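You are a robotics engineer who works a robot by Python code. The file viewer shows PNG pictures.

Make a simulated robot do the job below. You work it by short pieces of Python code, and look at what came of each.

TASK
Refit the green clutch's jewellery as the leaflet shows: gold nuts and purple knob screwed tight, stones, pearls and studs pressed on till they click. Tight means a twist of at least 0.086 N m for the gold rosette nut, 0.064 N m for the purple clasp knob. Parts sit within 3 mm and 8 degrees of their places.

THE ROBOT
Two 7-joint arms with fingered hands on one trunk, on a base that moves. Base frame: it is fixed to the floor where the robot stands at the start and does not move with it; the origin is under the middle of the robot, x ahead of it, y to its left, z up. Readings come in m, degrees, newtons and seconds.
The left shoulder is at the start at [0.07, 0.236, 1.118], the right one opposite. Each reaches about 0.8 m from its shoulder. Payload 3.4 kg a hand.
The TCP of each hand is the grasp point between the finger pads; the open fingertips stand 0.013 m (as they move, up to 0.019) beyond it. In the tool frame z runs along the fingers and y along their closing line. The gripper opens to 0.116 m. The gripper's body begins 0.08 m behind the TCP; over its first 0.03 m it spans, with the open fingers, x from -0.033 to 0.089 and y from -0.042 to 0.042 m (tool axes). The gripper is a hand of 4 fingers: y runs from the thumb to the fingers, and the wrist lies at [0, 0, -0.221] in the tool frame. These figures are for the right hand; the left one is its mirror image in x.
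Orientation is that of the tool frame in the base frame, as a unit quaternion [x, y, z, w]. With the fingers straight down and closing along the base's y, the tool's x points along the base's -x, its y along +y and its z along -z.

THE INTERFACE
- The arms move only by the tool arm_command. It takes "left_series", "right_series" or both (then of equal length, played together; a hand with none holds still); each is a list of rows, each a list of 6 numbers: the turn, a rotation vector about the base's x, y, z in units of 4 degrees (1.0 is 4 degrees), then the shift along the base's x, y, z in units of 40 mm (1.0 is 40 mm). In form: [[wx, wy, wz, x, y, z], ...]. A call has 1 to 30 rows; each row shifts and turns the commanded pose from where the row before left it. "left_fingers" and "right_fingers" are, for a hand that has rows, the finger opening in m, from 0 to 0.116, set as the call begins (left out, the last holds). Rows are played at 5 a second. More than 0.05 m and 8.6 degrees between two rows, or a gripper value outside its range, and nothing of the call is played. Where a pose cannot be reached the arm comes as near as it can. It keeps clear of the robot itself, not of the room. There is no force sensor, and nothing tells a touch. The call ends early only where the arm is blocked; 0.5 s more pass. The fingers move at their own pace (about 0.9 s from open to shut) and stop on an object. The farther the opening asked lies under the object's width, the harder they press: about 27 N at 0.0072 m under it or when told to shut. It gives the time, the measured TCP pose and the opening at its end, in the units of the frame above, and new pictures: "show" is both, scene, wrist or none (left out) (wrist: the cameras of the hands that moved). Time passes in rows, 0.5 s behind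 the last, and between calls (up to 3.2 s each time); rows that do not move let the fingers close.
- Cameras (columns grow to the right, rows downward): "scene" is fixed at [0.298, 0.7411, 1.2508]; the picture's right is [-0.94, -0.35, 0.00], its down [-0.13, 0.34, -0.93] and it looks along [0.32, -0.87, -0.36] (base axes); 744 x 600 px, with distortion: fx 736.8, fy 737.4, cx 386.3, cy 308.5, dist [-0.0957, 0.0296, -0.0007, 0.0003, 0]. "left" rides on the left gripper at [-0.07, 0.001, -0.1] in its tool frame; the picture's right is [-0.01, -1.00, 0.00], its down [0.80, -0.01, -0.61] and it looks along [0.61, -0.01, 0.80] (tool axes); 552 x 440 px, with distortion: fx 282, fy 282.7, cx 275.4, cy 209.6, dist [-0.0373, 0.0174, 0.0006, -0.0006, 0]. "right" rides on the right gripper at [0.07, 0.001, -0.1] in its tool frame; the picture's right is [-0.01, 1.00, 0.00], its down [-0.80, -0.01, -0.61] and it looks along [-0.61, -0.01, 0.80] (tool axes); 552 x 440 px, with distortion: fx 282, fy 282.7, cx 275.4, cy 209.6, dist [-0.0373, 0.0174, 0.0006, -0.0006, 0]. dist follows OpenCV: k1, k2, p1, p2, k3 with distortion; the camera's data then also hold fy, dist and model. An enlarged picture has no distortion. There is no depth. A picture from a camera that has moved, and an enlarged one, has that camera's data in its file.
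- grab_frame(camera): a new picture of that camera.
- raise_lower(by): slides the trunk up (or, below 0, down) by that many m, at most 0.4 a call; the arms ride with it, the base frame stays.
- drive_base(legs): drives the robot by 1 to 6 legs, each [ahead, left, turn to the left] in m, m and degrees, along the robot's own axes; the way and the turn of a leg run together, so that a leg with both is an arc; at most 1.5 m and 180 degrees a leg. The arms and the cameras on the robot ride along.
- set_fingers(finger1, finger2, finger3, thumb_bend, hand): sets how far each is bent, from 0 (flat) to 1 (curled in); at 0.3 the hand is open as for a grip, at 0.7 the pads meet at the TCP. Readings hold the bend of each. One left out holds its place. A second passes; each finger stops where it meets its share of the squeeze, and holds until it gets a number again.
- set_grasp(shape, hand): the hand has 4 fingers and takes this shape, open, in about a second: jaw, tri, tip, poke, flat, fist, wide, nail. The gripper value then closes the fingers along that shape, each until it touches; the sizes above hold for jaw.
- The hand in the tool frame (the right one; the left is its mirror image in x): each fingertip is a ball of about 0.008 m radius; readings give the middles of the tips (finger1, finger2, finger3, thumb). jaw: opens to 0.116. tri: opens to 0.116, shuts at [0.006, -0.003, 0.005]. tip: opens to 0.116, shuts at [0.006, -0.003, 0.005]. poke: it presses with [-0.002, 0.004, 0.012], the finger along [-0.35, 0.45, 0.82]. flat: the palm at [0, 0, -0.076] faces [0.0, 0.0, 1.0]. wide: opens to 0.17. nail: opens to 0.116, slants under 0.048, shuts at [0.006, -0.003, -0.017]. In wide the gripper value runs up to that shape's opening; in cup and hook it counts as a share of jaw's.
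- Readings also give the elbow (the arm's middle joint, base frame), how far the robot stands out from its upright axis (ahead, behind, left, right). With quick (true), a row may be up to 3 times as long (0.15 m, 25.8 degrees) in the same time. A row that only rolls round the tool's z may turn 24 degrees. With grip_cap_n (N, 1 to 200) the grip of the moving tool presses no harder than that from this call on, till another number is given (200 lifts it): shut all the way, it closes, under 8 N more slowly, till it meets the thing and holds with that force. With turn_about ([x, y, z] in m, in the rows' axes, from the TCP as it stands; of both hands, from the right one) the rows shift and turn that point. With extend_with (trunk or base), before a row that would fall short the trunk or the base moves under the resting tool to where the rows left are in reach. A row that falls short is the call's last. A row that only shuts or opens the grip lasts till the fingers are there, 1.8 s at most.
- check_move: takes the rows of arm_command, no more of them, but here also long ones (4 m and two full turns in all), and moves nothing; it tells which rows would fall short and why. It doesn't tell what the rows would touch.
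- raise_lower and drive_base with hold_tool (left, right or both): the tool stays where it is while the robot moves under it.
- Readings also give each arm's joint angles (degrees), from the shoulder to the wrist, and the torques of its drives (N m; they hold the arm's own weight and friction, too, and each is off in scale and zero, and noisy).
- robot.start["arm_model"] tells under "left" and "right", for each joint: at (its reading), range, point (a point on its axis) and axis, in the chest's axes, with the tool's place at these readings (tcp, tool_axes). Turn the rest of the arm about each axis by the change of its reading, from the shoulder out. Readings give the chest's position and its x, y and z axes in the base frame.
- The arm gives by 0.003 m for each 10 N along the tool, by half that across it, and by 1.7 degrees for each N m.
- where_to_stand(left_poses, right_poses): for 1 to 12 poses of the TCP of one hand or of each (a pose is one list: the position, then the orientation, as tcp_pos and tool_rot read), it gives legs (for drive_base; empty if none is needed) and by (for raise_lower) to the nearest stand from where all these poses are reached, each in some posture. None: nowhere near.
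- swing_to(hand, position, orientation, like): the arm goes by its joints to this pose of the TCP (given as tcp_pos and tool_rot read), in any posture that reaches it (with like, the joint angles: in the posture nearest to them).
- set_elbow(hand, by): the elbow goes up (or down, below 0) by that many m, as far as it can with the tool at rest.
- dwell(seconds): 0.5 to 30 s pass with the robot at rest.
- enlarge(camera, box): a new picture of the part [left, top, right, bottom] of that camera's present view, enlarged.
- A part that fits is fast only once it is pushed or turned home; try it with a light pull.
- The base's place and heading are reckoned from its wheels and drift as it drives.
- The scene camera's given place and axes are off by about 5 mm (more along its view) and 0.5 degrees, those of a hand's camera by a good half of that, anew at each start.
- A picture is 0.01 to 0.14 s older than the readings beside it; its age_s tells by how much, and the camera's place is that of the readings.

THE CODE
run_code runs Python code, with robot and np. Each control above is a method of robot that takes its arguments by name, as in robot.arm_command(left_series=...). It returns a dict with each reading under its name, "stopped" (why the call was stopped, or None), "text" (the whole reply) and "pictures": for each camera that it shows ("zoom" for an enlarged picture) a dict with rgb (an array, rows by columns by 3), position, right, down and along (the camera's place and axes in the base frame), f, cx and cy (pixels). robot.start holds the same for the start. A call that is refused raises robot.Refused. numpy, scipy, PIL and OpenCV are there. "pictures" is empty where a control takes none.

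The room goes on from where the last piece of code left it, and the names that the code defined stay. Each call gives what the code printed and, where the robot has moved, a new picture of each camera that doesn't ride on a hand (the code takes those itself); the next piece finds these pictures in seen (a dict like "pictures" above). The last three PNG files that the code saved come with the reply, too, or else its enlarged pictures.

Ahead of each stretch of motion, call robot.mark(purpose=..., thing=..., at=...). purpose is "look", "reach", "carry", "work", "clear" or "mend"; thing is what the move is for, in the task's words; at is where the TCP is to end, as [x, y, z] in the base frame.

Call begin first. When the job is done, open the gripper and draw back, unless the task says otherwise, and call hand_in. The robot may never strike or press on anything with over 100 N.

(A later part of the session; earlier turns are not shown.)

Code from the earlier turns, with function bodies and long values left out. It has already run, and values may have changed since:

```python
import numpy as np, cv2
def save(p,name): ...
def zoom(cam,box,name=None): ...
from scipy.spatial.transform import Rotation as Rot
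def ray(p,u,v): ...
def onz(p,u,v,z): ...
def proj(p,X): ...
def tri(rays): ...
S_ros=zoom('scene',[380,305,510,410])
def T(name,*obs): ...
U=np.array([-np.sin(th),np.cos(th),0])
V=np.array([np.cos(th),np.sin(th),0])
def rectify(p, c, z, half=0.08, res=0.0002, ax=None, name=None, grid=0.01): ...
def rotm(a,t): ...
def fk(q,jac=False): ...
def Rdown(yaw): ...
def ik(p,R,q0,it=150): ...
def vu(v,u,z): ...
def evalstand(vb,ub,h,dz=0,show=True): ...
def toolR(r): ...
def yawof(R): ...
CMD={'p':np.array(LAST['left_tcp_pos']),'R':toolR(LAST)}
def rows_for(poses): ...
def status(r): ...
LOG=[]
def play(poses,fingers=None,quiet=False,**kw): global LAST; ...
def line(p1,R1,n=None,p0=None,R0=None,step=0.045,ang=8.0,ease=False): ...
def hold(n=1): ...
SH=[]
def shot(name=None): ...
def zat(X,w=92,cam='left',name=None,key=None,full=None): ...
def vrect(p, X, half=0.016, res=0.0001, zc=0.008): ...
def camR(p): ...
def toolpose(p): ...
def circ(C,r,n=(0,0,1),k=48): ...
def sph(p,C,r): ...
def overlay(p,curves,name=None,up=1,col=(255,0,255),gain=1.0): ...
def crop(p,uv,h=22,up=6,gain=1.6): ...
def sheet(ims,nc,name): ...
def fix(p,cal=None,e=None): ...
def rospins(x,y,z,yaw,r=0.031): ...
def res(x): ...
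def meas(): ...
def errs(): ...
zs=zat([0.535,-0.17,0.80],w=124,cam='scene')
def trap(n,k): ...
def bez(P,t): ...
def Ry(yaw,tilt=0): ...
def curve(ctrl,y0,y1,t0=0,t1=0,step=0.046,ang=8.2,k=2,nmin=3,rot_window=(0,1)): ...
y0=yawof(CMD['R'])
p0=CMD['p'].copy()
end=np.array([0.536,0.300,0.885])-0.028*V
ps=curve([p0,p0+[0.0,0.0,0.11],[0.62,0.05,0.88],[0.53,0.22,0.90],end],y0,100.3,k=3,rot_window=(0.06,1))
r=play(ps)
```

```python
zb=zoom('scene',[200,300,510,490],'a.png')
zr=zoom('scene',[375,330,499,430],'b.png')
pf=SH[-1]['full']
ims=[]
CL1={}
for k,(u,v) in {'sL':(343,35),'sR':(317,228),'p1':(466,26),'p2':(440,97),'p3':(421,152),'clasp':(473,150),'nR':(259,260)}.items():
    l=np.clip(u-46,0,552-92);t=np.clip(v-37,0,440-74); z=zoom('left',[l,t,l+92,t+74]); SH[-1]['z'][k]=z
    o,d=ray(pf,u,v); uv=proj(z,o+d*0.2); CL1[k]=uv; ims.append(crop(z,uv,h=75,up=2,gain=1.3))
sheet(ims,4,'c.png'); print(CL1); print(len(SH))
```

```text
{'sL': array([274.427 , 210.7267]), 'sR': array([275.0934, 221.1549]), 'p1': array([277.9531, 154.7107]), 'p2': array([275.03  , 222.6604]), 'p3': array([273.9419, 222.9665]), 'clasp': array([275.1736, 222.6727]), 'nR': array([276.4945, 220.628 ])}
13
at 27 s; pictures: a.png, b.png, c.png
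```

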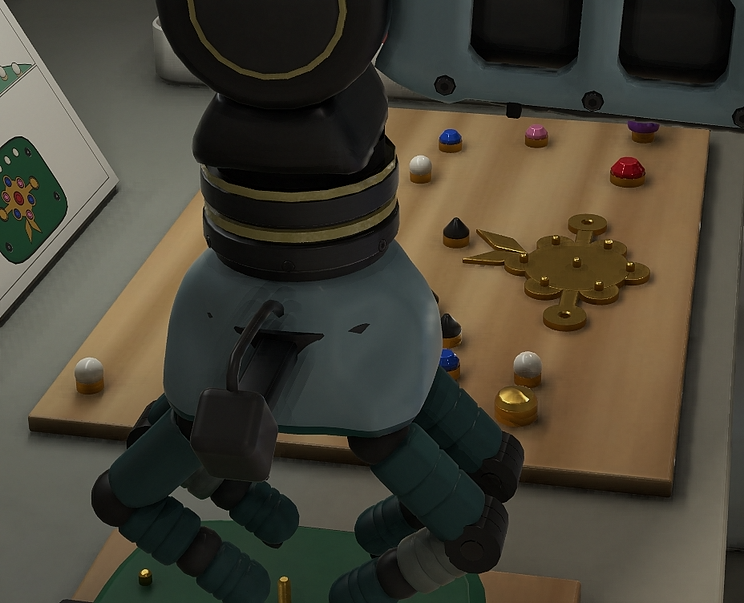

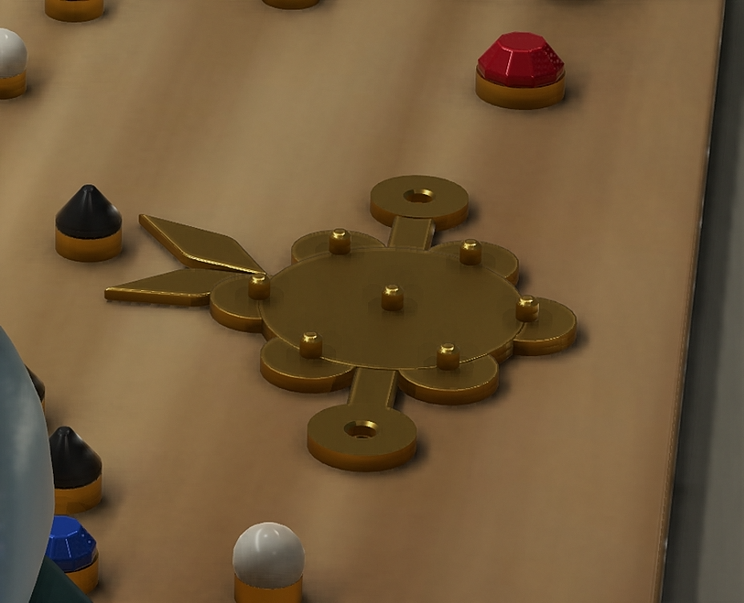

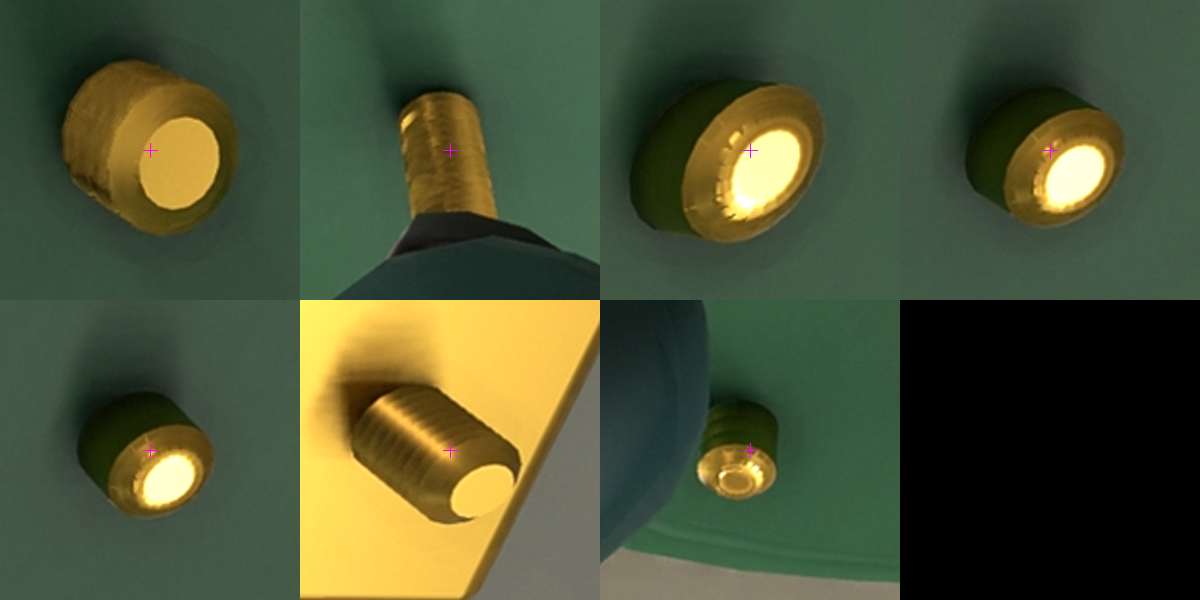

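```python
OBS=[]  # (name, picture, uv)
for k,d in {'sL':(14.5,6.5),'p1':(9,9),'p2':(12.5,13.5),'p3':(9,15),'clasp':(16,20),'nR':(-7,16),'sRb':(-5,-14.5)}.items():
    kk='sR' if k=='sRb' else k
    OBS.append((k,SH[12]['z'][kk],CL1[kk]+d))
for k,p,uv in OBS:
    zz={'sL':0.8395,'sRb':0.8275,'clasp':0.8235}.get(k,0.8325); print(k,onz(fix(p),*uv,zz))
a=[onz(S_ros,377,505,0.79),onz(S_ros,432,292,0.79)]; b=[onz(zr,361,429,0.79),onz(zr,419,196,0.79)]
def ang(h): d=h[0]-h[1]; return np.degrees(np.arctan2(-d[0],d[1]))
cR=np.array([0.5346,-0.1695,0.791])+(b[0]+b[1]-a[0]-a[1])/2; yR=9.67+ang(b)-ang(a); print(cR,yR,cR@V,cR@U)
# board's near edge as seen by the hand camera
for i in (1,2):
    p=fix(SH[i]['full']); im=np.asarray(p['rgb']).astype(float)
    for u in (215,260,300,345):
        col=im[:,u-2:u+3].mean(1); w=col[:,0]-col[:,2]; v0=(165 if i==1 else 235)
        seg=w[v0:v0+20]; g=-np.diff(seg); j=np.argmax(g); vv=v0+j+0.5
        X=onz(p,u,vv,0.7865); print(i,u,vv,X,round(X@V,4),round(X@U,4))
```

```text
sL [0.5229 0.361  0.8395]
p1 [0.579  0.3755 0.8325]
p2 [0.5849 0.3436 0.8325]
p3 [0.5906 0.3118 0.8325]
clasp [0.6296 0.3162 0.8235]
nR [0.5087 0.1987 0.8325]
sRb [0.5452 0.2413 0.8275]
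[ 0.5423 -0.1424  0.791 ] 10.518302848514812 0.5084885647703752 -0.23621101684197554
1 215 173.5 [ 0.4701 -0.1225  0.7865] 0.441 -0.2039
1 260 172.5 [ 0.4781 -0.1611  0.7865] 0.442 -0.2432
1 300 172.5 [ 0.4843 -0.1953  0.7865] 0.442 -0.2779
1 345 172.5 [ 0.4913 -0.2338  0.7865] 0.4422 -0.3171
2 215 241.5 [ 0.4742 -0.1408  0.7865] 0.4418 -0.2225
2 260 241.5 [ 0.4795 -0.169   0.7865] 0.442 -0.2512
2 300 241.5 [ 0.484  -0.1939  0.7865] 0.4421 -0.2766
2 345 241.5 [ 0.4892 -0.2221  0.7865] 0.4421 -0.3052
at 27 s; pictures: none, as the robot has not moved
```

```python
robot.mark(purpose='mend',thing='gold rosette',at=[0.5423,-0.1424,0.788])
e=np.array([-0.003,0.002,0.001]); end=np.r_[cR[:2],0.799]-e; p0=CMD['p'].copy()
ps=curve([p0,[0.56,0.15,0.90],[0.58,-0.10,0.88],end+[0,0,0.06],end],100.3,-79.6,k=2,rot_window=(0,0.92))
print(len(ps))
r=play(ps,fingers=0.050); print(r['left_fingertips'])
s=shot('l.png'); print(meas()[0],errs())
pf=fix(s['full']); X=rospins(cR[0],cR[1],0.7954,yR); 
z=zat(X[0],w=130,key='ros'); overlay(fix(z),list(X),'a.png',up=2);
```

```text
26
t 33.7 tcp [0.5427, -0.1434, 0.7989] err mm [-2.6  1.   0.9] rot err [-0.15 -0.18  0.15] yaw -79.4 open 0.0498 stop None
   q [86.9, 72.0, -108.0, 132.6, -105.4, 75.1, -88.7] tau [5.61, 0.3, 4.71, 0.86, 0.02, -0.04, 0.06] elb z 1.1047 chest z 1.1188
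[[-0.0193, 0.0304, -0.0118], [0.0191, 0.0301, -0.0126], [0.0191, -0.0304, -0.0133], [-0.0197, -0.0296, -0.0116]]
[ 0.5416 -0.1425  0.7981] (array([-0.0037,  0.0019,  0.0001]), array([-0.1519, -0.0333,  0.1317]))
at 34 s; pictures: scene, l.png, a.png
```

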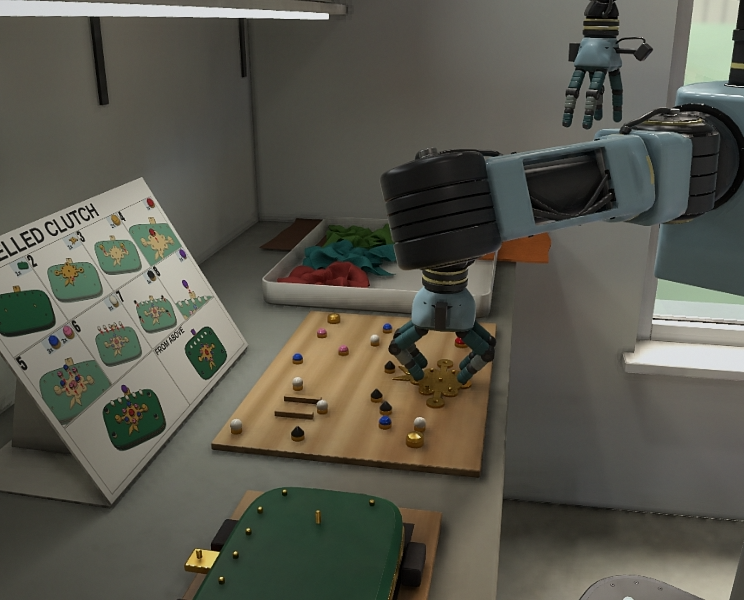

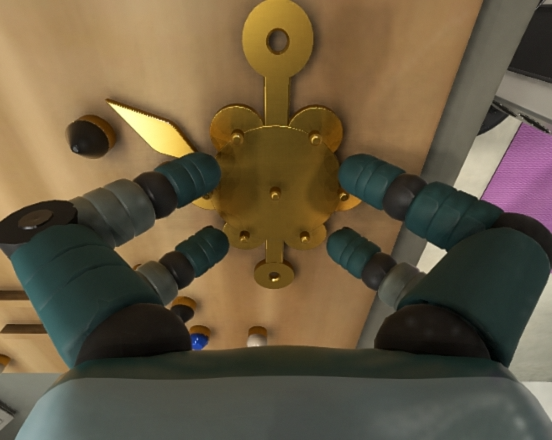

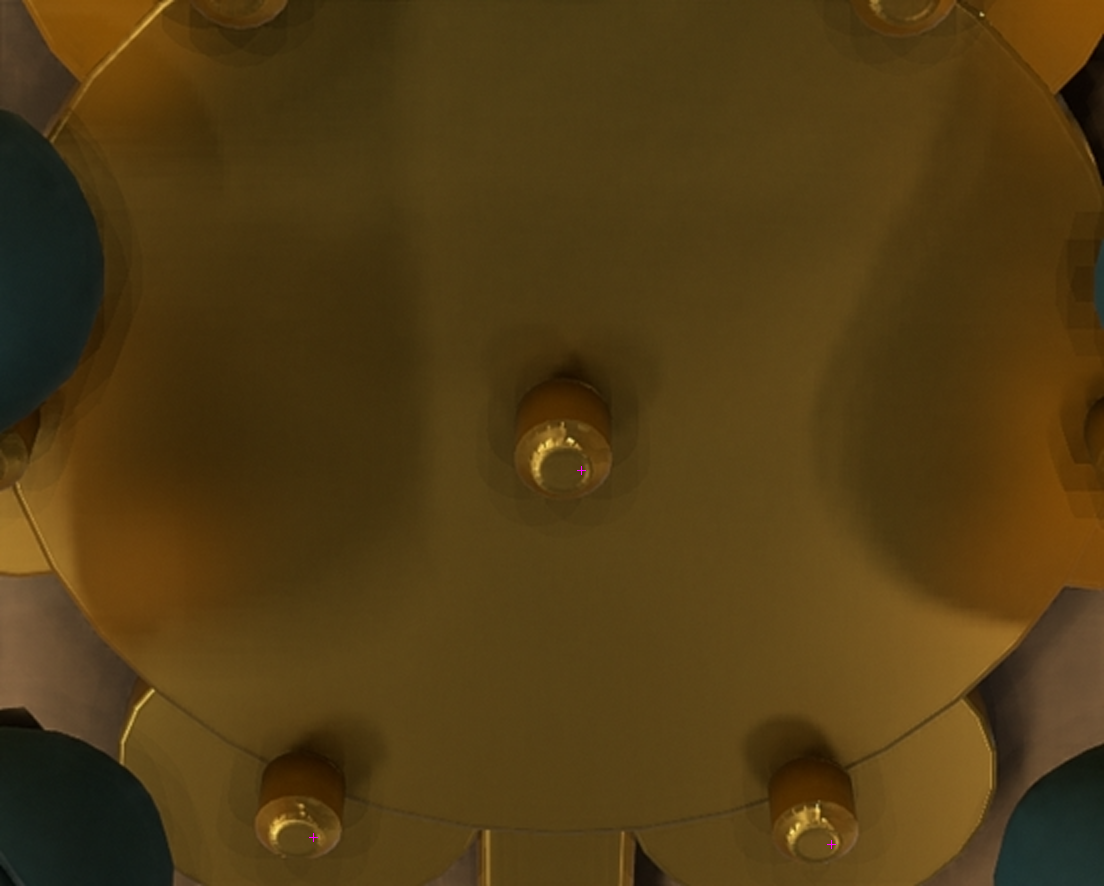

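```python
d=0.0015*V
ps=line(CMD['p']+d+[0,0,-0.004],CMD['R'],n=1); ps+=line(CMD['p']+d+[0,0,-0.0135],CMD['R'],p0=ps[-1][0],n=3)
r=play(ps); print(r['left_fingertips'])
r=play(hold(3),fingers=0.02,grip_cap_n=7); print(r['left_fingertips'])
s=shot('l.png'); print(meas()[0],errs()); zs=zat([0.542,-0.142,0.80],w=124,cam='scene'); overlay(zs,[],'b.png',up=2,gain=1.8);
```

```text
t 35.1 tcp [0.5454, -0.1431, 0.7885] err mm [-1.4  1.1  4. ] rot err [-0.22 -0.26 -0.01] yaw -79.6 open 0.0496 stop None
   q [85.4, 71.1, -108.7, 131.1, -106.9, 73.6, -88.8] tau [4.92, 0.05, 3.8, -0.04, -0.18, -0.01, 0.11] elb z 1.1023 chest z 1.1206
[[-0.0192, 0.0292, -0.0123], [0.0191, 0.0301, -0.0126], [0.0186, -0.0298, -0.0131], [-0.0197, -0.0296, -0.0116]]
t 35.9 tcp [0.5438, -0.1435, 0.7866] err mm [-3.   0.7  2.1] rot err [-0.15 -0.18  0.15] yaw -79.4 open 0.0467 stop None
   q [85.4, 71.0, -108.7, 131.0, -106.8, 73.6, -88.9] tau [5.14, -0.12, 4.34, -0.16, -0.17, -0.12, 0.05] elb z 1.0986 chest z 1.1205
[[-0.0191, 0.0273, -0.0139], [0.0189, 0.0277, -0.0137], [0.0183, -0.0274, -0.0137], [-0.0197, -0.028, -0.0136]]
[ 0.5441 -0.1435  0.7868] (array([-0.0027,  0.0007,  0.0023]), array([-0.1801,  0.0338,  0.1236]))
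at 36 s; pictures: scene, l.png, b.png
```

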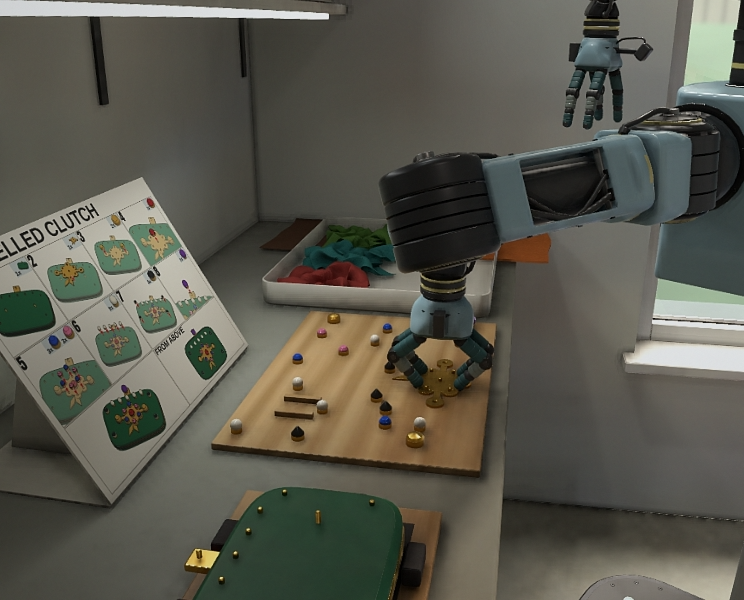

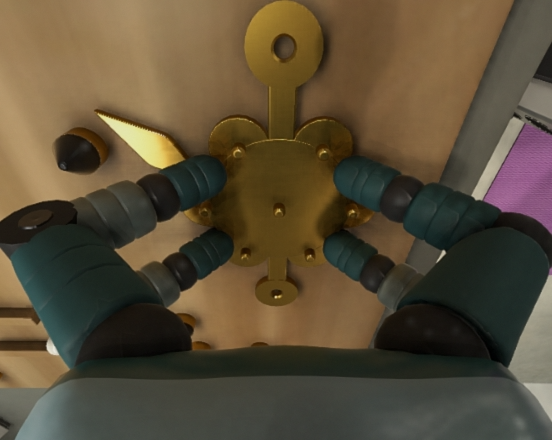

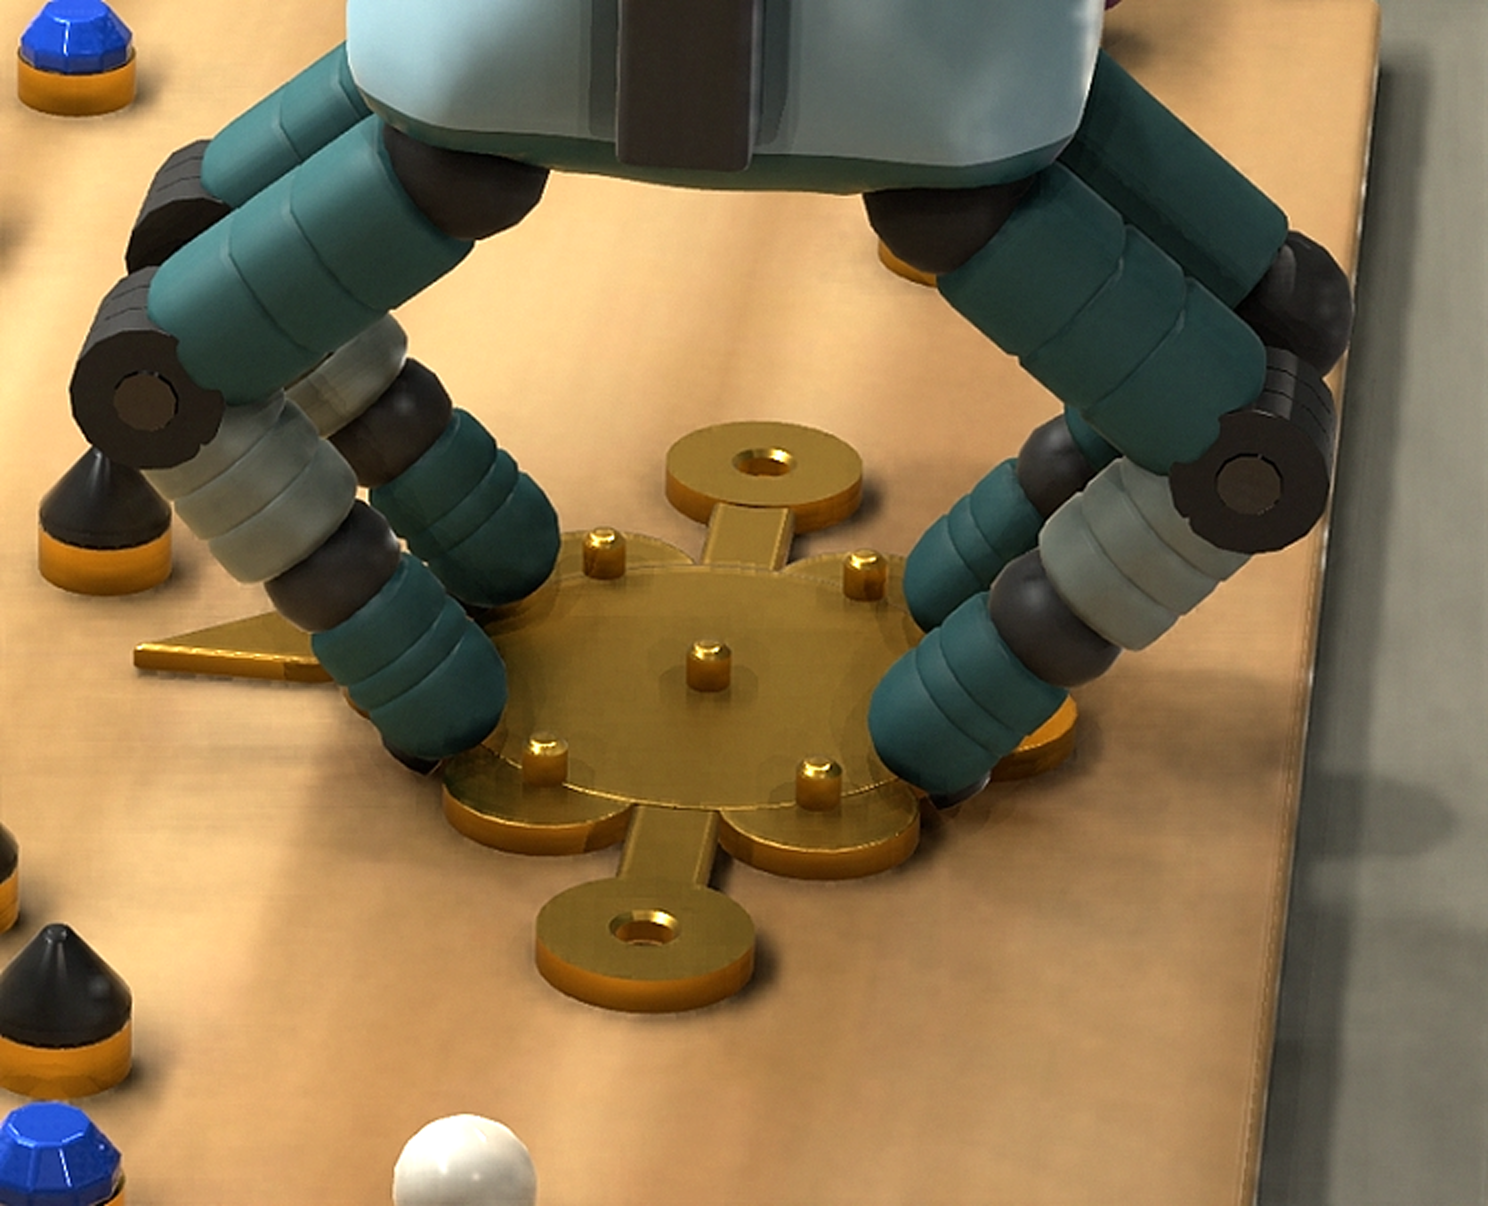

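```python
robot.mark(purpose='carry',thing='gold rosette',at=[float(x) for x in vu(0.456,-0.275,0.787)])
e,_=errs(); p0=CMD['p'].copy(); end=vu(0.456,-0.275,0)-e; end[2]=p0[2]
ps=curve([p0,p0-0.035*V-0.005*U,end],-79.6,10.4,k=2,ang=7.0,rot_window=(0.12,1)); print(len(ps))
t2=vu(0.414,-0.275,0.79)
c=robot.check_move(left_series=rows_for(ps+[(t2,Ry(10.4))]))['text']; print(c[:300])
if c.startswith('every row'):
    r=play(ps); print(r['left_fingertips'])
    s=shot('l.png'); print(meas()[0],errs(),meas()[0]@V); zs=zat(end,w=150,cam='scene'); overlay(zs,[],'b.png',up=1,gain=1.8)
```

```text
17
every row is in reach
left fingertips at the last pose, as now bent (base frame): [[0.468, -0.165, 0.805], [0.431, -0.171, 0.805], [0.441, -0.226, 0.805], [0.478, -0.219, 0.805]]
t 39.8 tcp [0.4991, -0.1866, 0.7882] err mm [-1.1  4.   3.7] rot err [ 0.15 -0.33 -0.42] yaw 10.0 open 0.0459 stop None
   q [79.6, 61.9, -104.8, 136.3, -111.5, 77.6, 15.7] tau [5.28, 0.27, 3.93, 0.99, 0.07, -0.45, 0.16] elb z 1.0848 chest z 1.1202
[[-0.0183, 0.0265, -0.0151], [0.0189, 0.0277, -0.0137], [0.0192, -0.0273, -0.0147], [-0.0197, -0.028, -0.0136]]
[ 0.4966 -0.1882  0.7867] (array([-0.0035,  0.0024,  0.0022]), array([ 0.12  , -0.1972, -0.2036])) 0.4554572110224388
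at 40 s; pictures: scene, l.png, b.png
```

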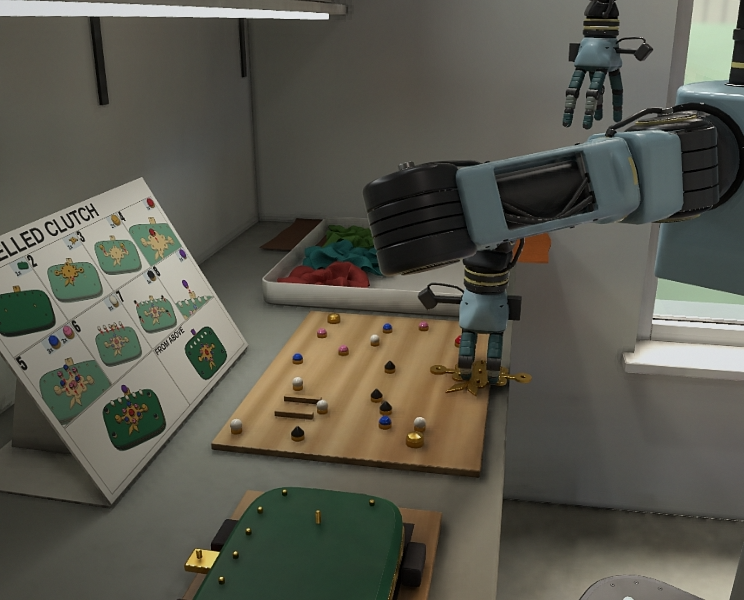

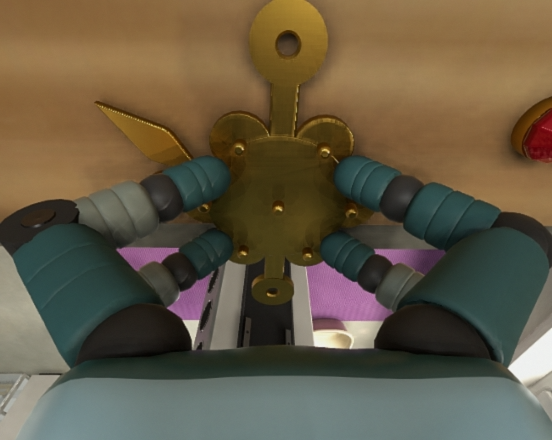

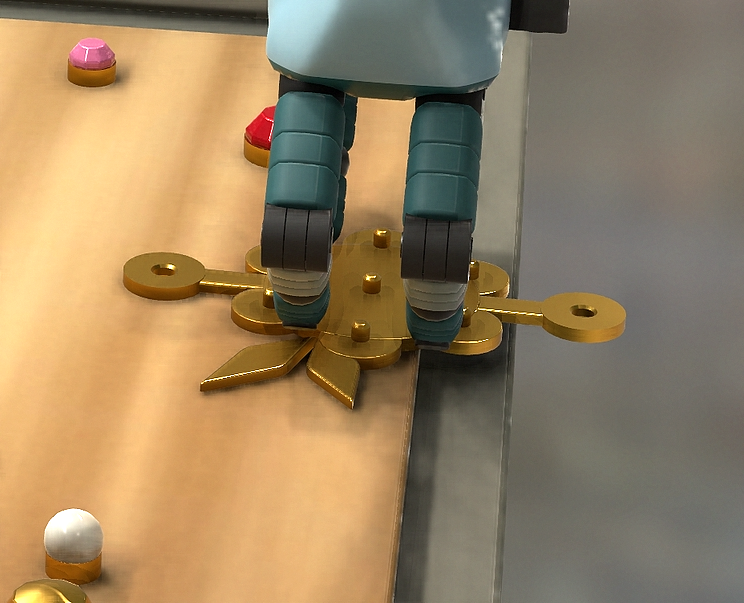

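```python
pf=fix(SH[-1]['full'])
c0=onz(pf,279,209,0.7954); print(c0,c0@V,c0@U)
hA=onz(pf,288,44,0.7904); hB=onz(pf,272,292,0.7904); print(hA,hB,np.linalg.norm(hA-hB),(hA+hB)/2@V,np.degrees(np.arctan2(*(hA-hB)[1::-1])))
im=np.asarray(pf['rgb']).astype(float)
for u in (140,160,400,420):
    col=im[:,u-2:u+3].mean(1); w=col[:,0]-col[:,2]; v0=215
    seg=w[v0:v0+20]; g=-np.diff(seg); j=np.argmax(g); vv=v0+j+0.5
    X=onz(pf,u,vv,0.7864); print(u,vv,round(X@V,4))
```

```text
[ 0.4985 -0.1877  0.7954] 0.4573574937951475 -0.27301432284098476
[ 0.5567 -0.1787  0.7904] [ 0.4374 -0.1962  0.7904] 0.12053884425743681 0.4560209007049311 8.306810787378474
140 229.5 0.4372
160 228.5 0.438
400 225.5 0.4418
420 220.5 0.445
at 40 s; pictures: none, as the robot has not moved
```

```python
r=play(line(CMD['p']-0.0035*V,CMD['R'],n=2),quiet=True)
robot.mark(purpose='reach',thing='gold rosette',at=[float(x) for x in vu(0.413,-0.274,0.7945)])
p0=CMD['p'].copy()
ps=[(p0+[0,0,0.001],CMD['R']),(p0+[0,0,0.004],CMD['R'])]+curve([p0+[0,0,0.004],p0+[0,0,0.04],p0+[0,0,0.04]-0.039*V],10.4,8.5,k=1,nmin=5)
r=play(ps,fingers=0.051)
s=shot('l.png'); print(meas()[0],errs()); zs=zat(end,w=150,cam='scene'); overlay(zs,[],'b.png',up=1,gain=1.8);
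```

```text
t 42.7 tcp [0.4656, -0.197, 0.8235] err mm [ 7.3  1.1 -1. ] rot err [ 0.14 -0.33  0.22] yaw 8.7 open 0.0506 stop None
   q [82.0, 60.7, -101.2, 144.1, -107.5, 82.8, 21.8] tau [5.7, 0.22, 4.21, 1.66, -0.06, -0.01, 0.06] elb z 1.0912 chest z 1.1202
[ 0.4628 -0.1967  0.8232] (array([ 0.0045,  0.0014, -0.0013]), array([ 0.1837, -0.2658,  0.3257]))
at 43 s; pictures: scene, l.png, b.png
```

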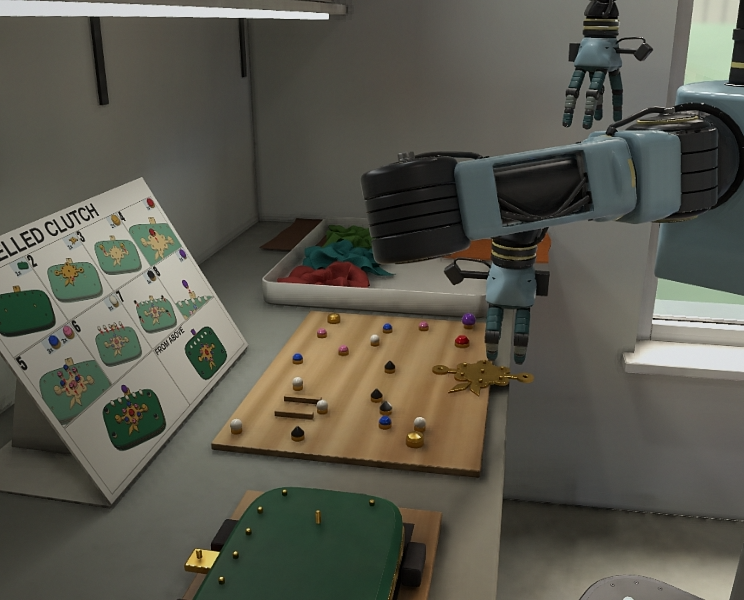

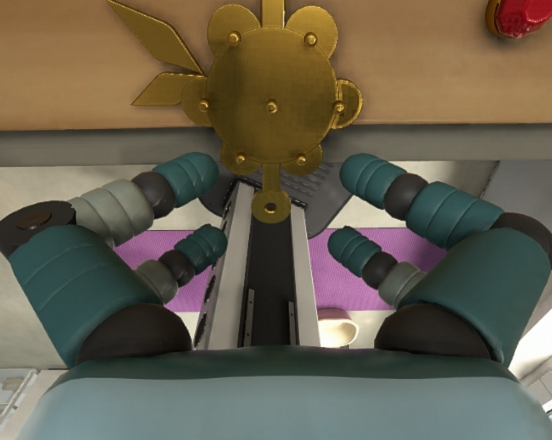

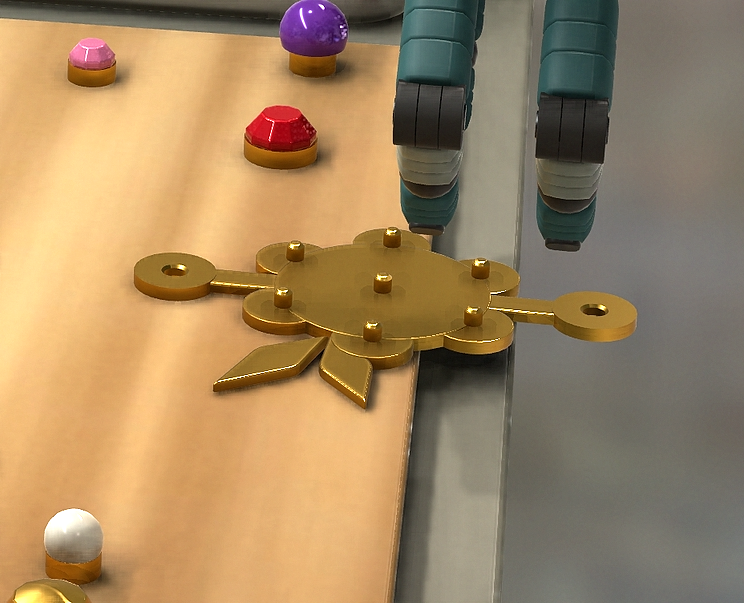

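```python
pf=fix(SH[-1]['full'])
zc=fix(zat(onz(pf,272,108,0.7954),w=200,key='ros',name='a.png'))
hB=onz(pf,271,208,0.7904); c0=onz(pf,272.3,108.5,0.7954); print(c0,c0@V,c0@U,hB,np.linalg.norm((c0-hB)[:2]),np.degrees(np.arctan2(*(c0-hB)[1::-1])))
r=robot.set_grasp(shape='jaw',hand='left'); LAST=r
ax=(c0-hB)*[1,1,0]; ax/=np.linalg.norm(ax); yR=np.degrees(np.arctan2(ax[1],ax[0]))
tg=c0-0.040*ax; tg[2]=0.7945; e=np.array([-0.003,0.0018,0.0007])
ps=line(tg-e+[0,0,0.018],Ry(yR-0.1),n=4); ps+=line(tg-e,Ry(yR-0.1),p0=ps[-1][0],R0=ps[-1][1],n=4,ease=True)
r=play(ps,fingers=0.07,grip_cap_n=20); print(r['left_fingertips'])
s=shot('l.png'); print(meas()[0],tg,errs()); zs=zat(end,w=150,cam='scene'); overlay(zs,[],'b.png',up=1,gain=1.8);
```

```text
[ 0.4934 -0.1883  0.7954] 0.45225074304021223 -0.2727445967898826 [ 0.4341 -0.1972  0.7904] 0.05992280121390157 8.489262004659626
t 45.8 tcp [0.4636, -0.1955, 0.8024] err mm [6.8 0.6 8.6] rot err [-0.14 -1.27  0.21] yaw 8.6 open 0.0663 stop None
   q [78.8, 60.4, -103.7, 143.0, -113.5, 80.8, 22.1] tau [1.03, 0.99, -0.28, -1.7, 0.36, -0.46, 0.02] elb z 1.0799 chest z 1.1207
[[-0.0191, 0.0413, 0.0037], [0.0191, 0.0426, 0.0053], [0.0191, -0.0434, 0.0047], [-0.0195, -0.042, 0.0042]]
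[ 0.4614 -0.1958  0.8006] [ 0.4538 -0.1943  0.7945] (array([0.0045, 0.0002, 0.0068]), array([-0.0108, -1.0963,  0.2609]))
at 46 s; pictures: scene, a.png, l.png, b.png
```

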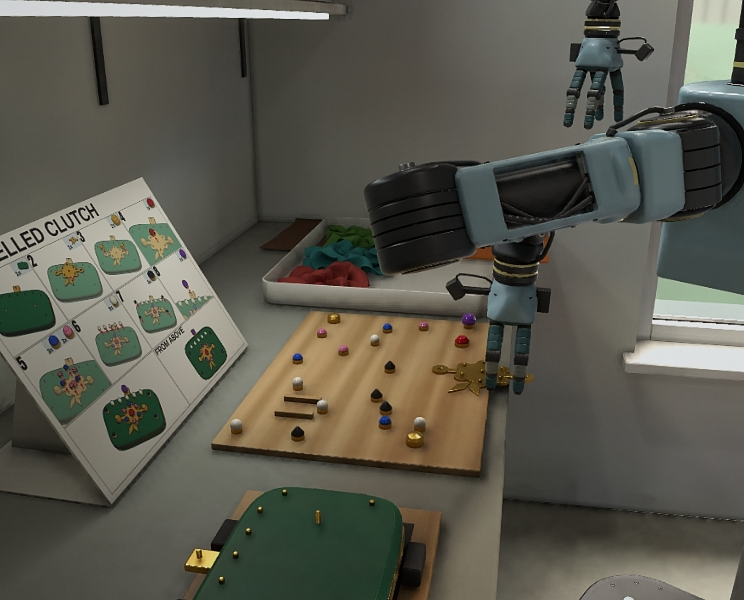

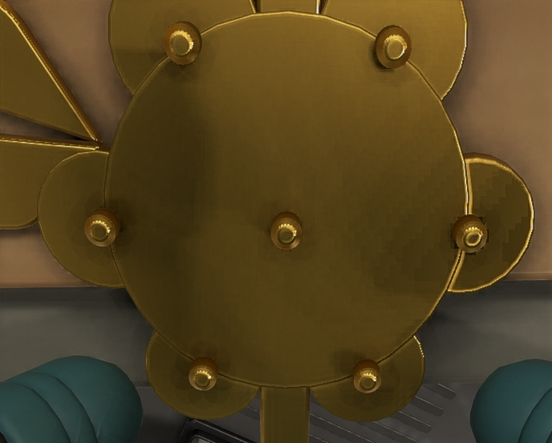

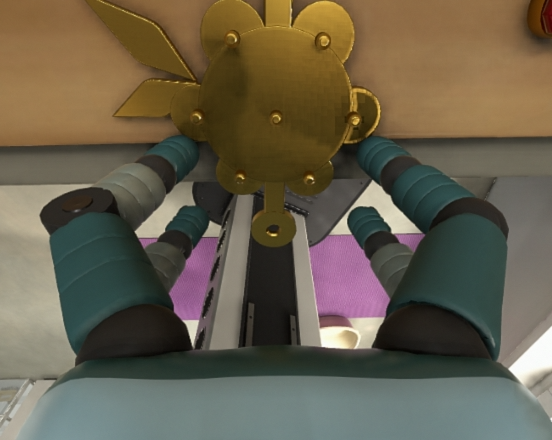

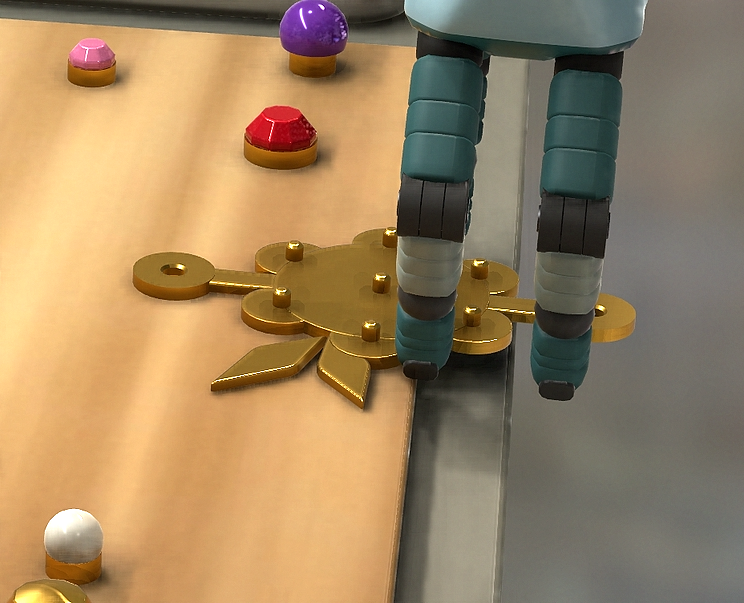

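```python
robot.mark(purpose='mend',thing='gold rosette',at=[float(x) for x in tg])
tg[2]=0.794; Rn=Ry(yR-0.1,3.0)
ps=line(CMD['p']+[0.003,0,0.012],CMD['R'],n=2); ps+=line(tg-e+[0,0,0.010],Rn,p0=ps[-1][0],n=3); ps+=line(tg-e,Rn,p0=ps[-1][0],R0=Rn,n=3)
r=play(ps); print(r['left_fingertips'])
s=shot('l.png'); print(meas()[0],tg,errs()); zs=zat(end,w=150,cam='scene'); overlay(zs,[],'b.png',up=1,gain=1.8);
```

```text
t 48.1 tcp [0.4639, -0.1942, 0.803] err mm [7.1 1.9 9.7] rot err [-0.26 -1.18  0.34] yaw 8.7 open 0.0706 stop None
   q [80.8, 61.5, -104.3, 141.5, -108.8, 78.8, 18.9] tau [0.41, 0.97, 0.58, -1.44, 0.13, -0.2, 0.09] elb z 1.0872 chest z 1.1193
[[-0.0196, 0.0459, 0.0042], [0.0195, 0.0428, 0.0049], [0.0189, -0.042, 0.0051], [-0.0181, -0.0438, 0.0038]]
[ 0.4628 -0.1943  0.8026] [ 0.4538 -0.1943  0.794 ] (array([0.006 , 0.0017, 0.0093]), array([-0.2514, -1.0372,  0.3527]))
at 48 s; pictures: scene, l.png, b.png
```

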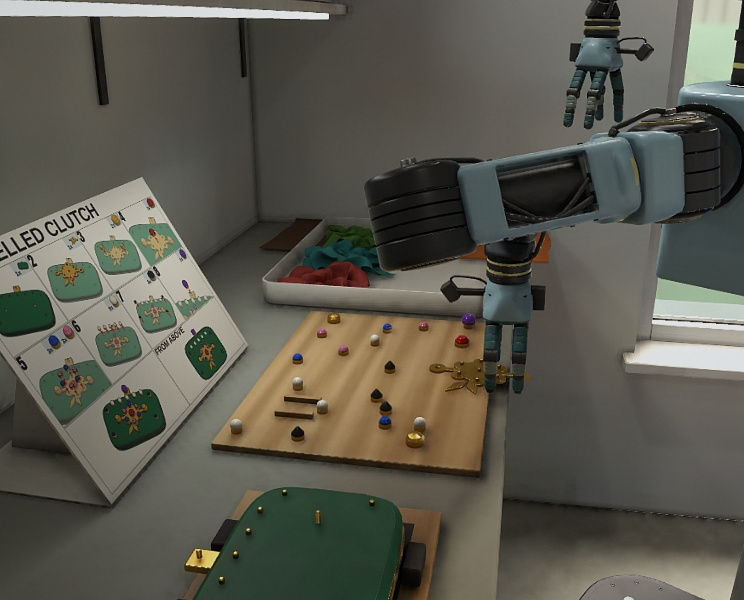

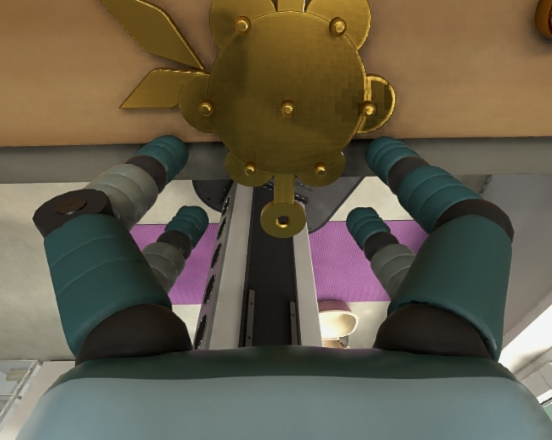

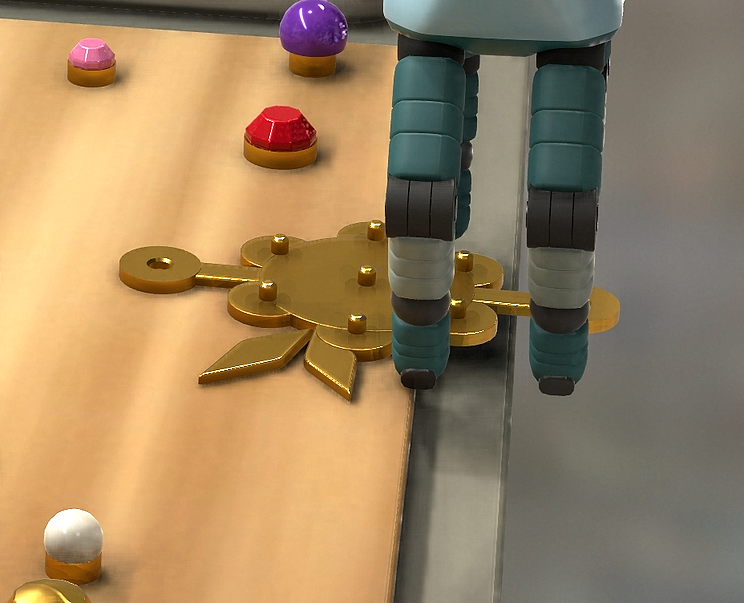

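```python
for c_,l_ in LOG[-3:]:
    t=l_['text']; print([ln for ln in t.split('\n') if not ln.startswith('right')][:20]); print(c_['p'])
print(robot.check_move(left_series=[[0,0,0,0,0,0]])['text'])
tp,Rt=meas(); print([tp+Rt@np.array(f) for f in LAST['left_fingertips']]); print([CMD['p']+CMD['R']@np.array(f) for f in LAST['left_fingertips']])
```

```text
['time: 42.7', 'left_tcp_pos: [0.4656, -0.197, 0.8235]', 'left_tool_rot: [-0.076, 0.997, 0.001, 0.003]', 'left_opening: 0.0506', 'left_shape: nail', 'left_bend: [0.56, 0.56, 0.56, 0.48]', 'left_fingertips: [[-0.0188, 0.0309, -0.0125], [0.0192, 0.0299, -0.0114], [0.019, -0.031, -0.0109], [-0.0187, -0.0308, -0.0119]]', 'left_joint angles: [82.0, 60.7, -101.2, 144.1, -107.5, 82.8, 21.8]', 'left_joint torques: [5.7, 0.22, 4.21, 1.66, -0.06, -0.01, 0.06]', 'left_elbow: [0.5052, 0.0998, 1.0912]', 'left hand out of reach, approached as far as the arm can: row 7 (row 7: joint 4 at its end (1 is at the shoulder); short by 0.008 m and 0.0 degrees)', "left joints allow a turn about the tool's z of: [190.0, -150.0]", 'trunk travel left (down, up): [-0.625, 0.315]', 'robot x, y, heading: [0.1434, -0.269, -17.9]', 'stands out: [0.414, 0.263, 0.525, 0.48]', 'chest position: [0.1463, -0.266, 1.1202]', 'chest axes: [[0.9507, -0.31, -0.0018], [0.31, 0.9507, 0.0], [0.0017, -0.0006, 1.0]]']
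[ 0.4583 -0.1981  0.8245]
['time: 45.8', 'left_tcp_pos: [0.4636, -0.1955, 0.8024]', 'left_tool_rot: [-0.075, 0.997, -0.002, 0.011]', 'left_opening: 0.0663', 'left_shape: jaw', 'left_bend: [0.47, 0.46, 0.46, 0.48]', 'left_fingertips: [[-0.0191, 0.0413, 0.0037], [0.0191, 0.0426, 0.0053], [0.0191, -0.0434, 0.0047], [-0.0195, -0.042, 0.0042]]', 'left_joint angles: [78.8, 60.4, -103.7, 143.0, -113.5, 80.8, 22.1]', 'left_joint torques: [1.03, 0.99, -0.28, -1.7, 0.36, -0.46, 0.02]', 'left_elbow: [0.5019, 0.1047, 1.0799]', "left joints allow a turn about the tool's z of: [200.0, -150.0]", 'trunk travel left (down, up): [-0.625, 0.315]', 'robot x, y, heading: [0.1434, -0.269, -17.9]', 'stands out: [0.412, 0.263, 0.524, 0.481]', 'chest position: [0.1441, -0.2675, 1.1207]', 'chest axes: [[0.9508, -0.3099, 0.0005], [0.3099, 0.9508, 0.0009], [-0.0008, -0.0006, 1.0]]']
[ 0.4568 -0.1961  0.7938]
['time: 48.1', 'left_tcp_pos: [0.4639, -0.1942, 0.803]', 'left_tool_rot: [-0.076, 0.997, -0.005, -0.016]', 'left_opening: 0.0706', 'left_shape: jaw', 'left_bend: [0.44, 0.46, 0.46, 0.46]', 'left_fingertips: [[-0.0196, 0.0459, 0.0042], [0.0195, 0.0428, 0.0049], [0.0189, -0.042, 0.0051], [-0.0181, -0.0438, 0.0038]]', 'left_joint angles: [80.8, 61.5, -104.3, 141.5, -108.8, 78.8, 18.9]', 'left_joint torques: [0.41, 0.97, 0.58, -1.44, 0.13, -0.2, 0.09]', 'left_elbow: [0.5023, 0.105, 1.0872]', "left joints allow a turn about the tool's z of: [190.0, -150.0]", 'trunk travel left (down, up): [-0.625, 0.315]', 'robot x, y, heading: [0.1434, -0.269, -17.9]', 'stands out: [0.412, 0.263, 0.527, 0.481]', 'chest position: [0.1439, -0.2677, 1.1193]', 'chest axes: [[0.9508, -0.31, 0.0006], [0.31, 0.9508, 0.0009], [-0.0009, -0.0007, 1.0]]']
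[ 0.4568 -0.1961  0.7933]
every row is in reach
left fingertips at the last pose, as now bent (base frame): [[0.475, -0.145, 0.788], [0.438, -0.153, 0.789], [0.451, -0.237, 0.789], [0.489, -0.235, 0.788]]
[array([ 0.4751, -0.146 ,  0.7974]), array([ 0.4369, -0.155 ,  0.7981]), array([ 0.4504, -0.2388,  0.7985]), array([ 0.4872, -0.2349,  0.7985])]
[array([ 0.4693, -0.1478,  0.7881]), array([ 0.4311, -0.1566,  0.7894]), array([ 0.444 , -0.2404,  0.7892]), array([ 0.4809, -0.2368,  0.7886])]
at 48 s; pictures: scene
```

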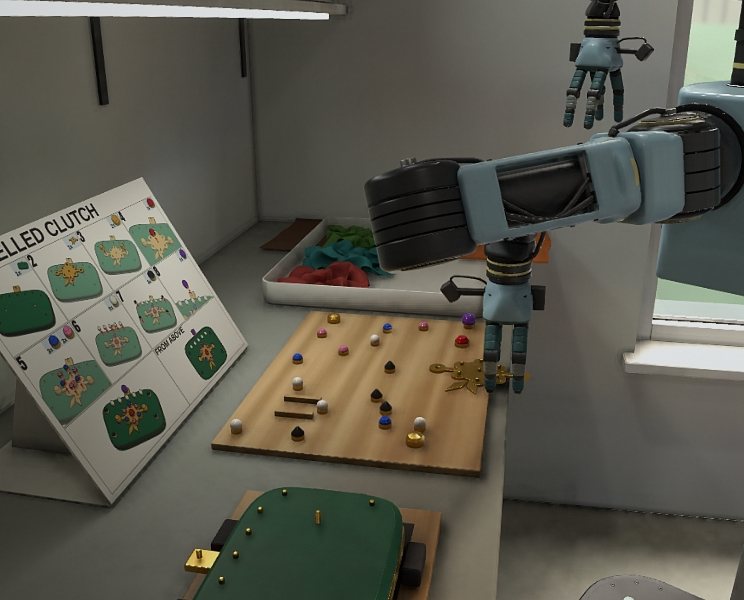

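```python
import re,ast
def internal():
    t=robot.check_move(left_series=[[0,0,0,0,0,0]])['text']
    F=np.array(ast.literal_eval(re.search(r'base frame\): (\[\[.*\]\])',t).group(1)))
    return (F-np.array(LAST['left_fingertips'])@CMD['R'].T).mean(0)
_status=status
def status(r):
    _status(r)
    for ln in r['text'].split('\n'):
        if 'out of reach' in ln or 'short' in ln or 'block' in ln or 'squeeze' in ln: print('   !!',ln)
CMD['p']=internal(); print(CMD['p'])
pf=fix(SH[-1]['full'])
hB=onz(pf,283,220,0.7904); c0=onz(pf,287.3,110.5,0.7954); ax=(c0-hB)*[1,1,0]; print(c0,c0@V,hB,np.linalg.norm(ax)); ax/=np.linalg.norm(ax); yR=np.degrees(np.arctan2(ax[1],ax[0])); print(yR)
tg=c0-0.0435*ax; tg[2]=0.794; print(tg,tg@V)
e=np.array([-0.002,-0.0003,0.0005]); Rn=Ry(yR-0.2,3.0)
ps=line(CMD['p']+[0.0,0,0.013],CMD['R'],n=2); ps+=line(tg-e+[0,0,0.011],Rn,p0=ps[-1][0],n=3)
c=robot.check_move(left_series=rows_for(ps+[(tg-e,Rn)]))['text']; print(c)
if c.startswith('every'):
    r=play(ps); s=shot('l.png'); print(meas()[0],tg,errs())
```

```text
[ 0.4638 -0.1932  0.793 ]
[ 0.5001 -0.191   0.7954] 0.4584142024846084 [ 0.4415 -0.2004  0.7904] 0.0593987975763892
9.084675404087491
[ 0.4572 -0.1979  0.794 ] 0.4149224439196878
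every row is in reach
left fingertips at the last pose, as now bent (base frame): [[0.47, -0.149, 0.789], [0.433, -0.158, 0.79], [0.446, -0.242, 0.79], [0.484, -0.239, 0.789]]
t 49.6 tcp [0.4599, -0.1975, 0.8041] err mm [ 0.7  0.1 -0.4] rot err [0.23 0.12 0.29] yaw 9.2 open 0.0701 stop None
   q [80.6, 60.1, -103.7, 141.4, -107.4, 79.5, 20.4] tau [6.13, 0.37, 4.8, 1.43, 0.0, -0.03, 0.05] elb z 1.0856 chest z 1.118
[ 0.4576 -0.198   0.8049] [ 0.4572 -0.1979  0.794 ] (array([-0.0016, -0.0004,  0.0004]), array([0.13  , 0.1656, 0.217 ]))
at 50 s; pictures: scene, l.png
```

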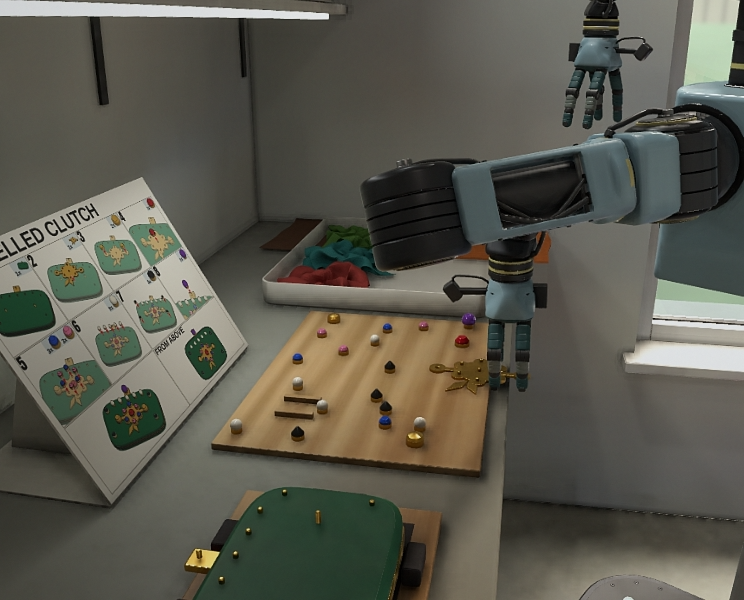

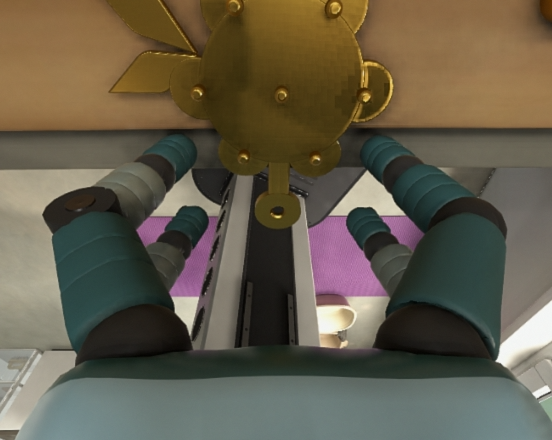

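```python
robot.mark(purpose='reach',thing='gold rosette',at=[0.4555,-0.198,0.794])
d=-0.0017*V
ps=line(CMD['p']+d+[0,0,-0.003],CMD['R'],n=1); ps+=line(CMD['p']+d+[0,0,-0.011],CMD['R'],p0=ps[-1][0],n=2)
r=play(ps); s=shot('l.png'); print(meas()[0],meas()[0]@V,errs())
if errs()[0][2]<0.002:
    r=play(hold(4),fingers=0.005,grip_cap_n=18); print(r['left_fingertips'])
    s=shot('l.png'); print(meas()[0],errs())
zs=zat(end,w=150,cam='scene'); overlay(zs,[],'b.png',up=1,gain=1.8);
```

```text
t 50.8 tcp [0.4575, -0.1984, 0.7954] err mm [-0.  -0.5  1.9] rot err [ 0.25 -0.1   0.29] yaw 9.2 open 0.0692 stop None
   q [79.3, 59.7, -104.6, 140.9, -109.6, 78.6, 20.8] tau [5.54, 0.71, 3.76, 1.3, 0.0, -0.19, -0.01] elb z 1.0815 chest z 1.1181
[ 0.4561 -0.1999  0.7949] 0.41348376880983806 (array([-0.0014, -0.002 ,  0.0014]), array([-0.0121, -0.1015,  0.4674]))
t 52.5 tcp [0.4577, -0.1986, 0.7937] err mm [ 0.2 -0.7  0.2] rot err [0.23 0.12 0.29] yaw 9.2 open 0.0172 stop None
   q [79.1, 59.5, -104.7, 140.7, -109.5, 78.6, 20.8] tau [6.04, 0.76, 4.87, 1.03, 0.07, 0.12, 0.03] elb z 1.0826 chest z 1.118
[[-0.0192, 0.0053, -0.0027], [0.0194, 0.0059, 0.0007], [0.019, -0.0055, 0.0006], [-0.0198, -0.0088, -0.0014]]
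[ 0.4555 -0.2004  0.793 ] (array([-0.002 , -0.0025, -0.0005]), array([0.2945, 0.1811, 0.2581]))
at 52 s; pictures: scene, l.png, b.png
```

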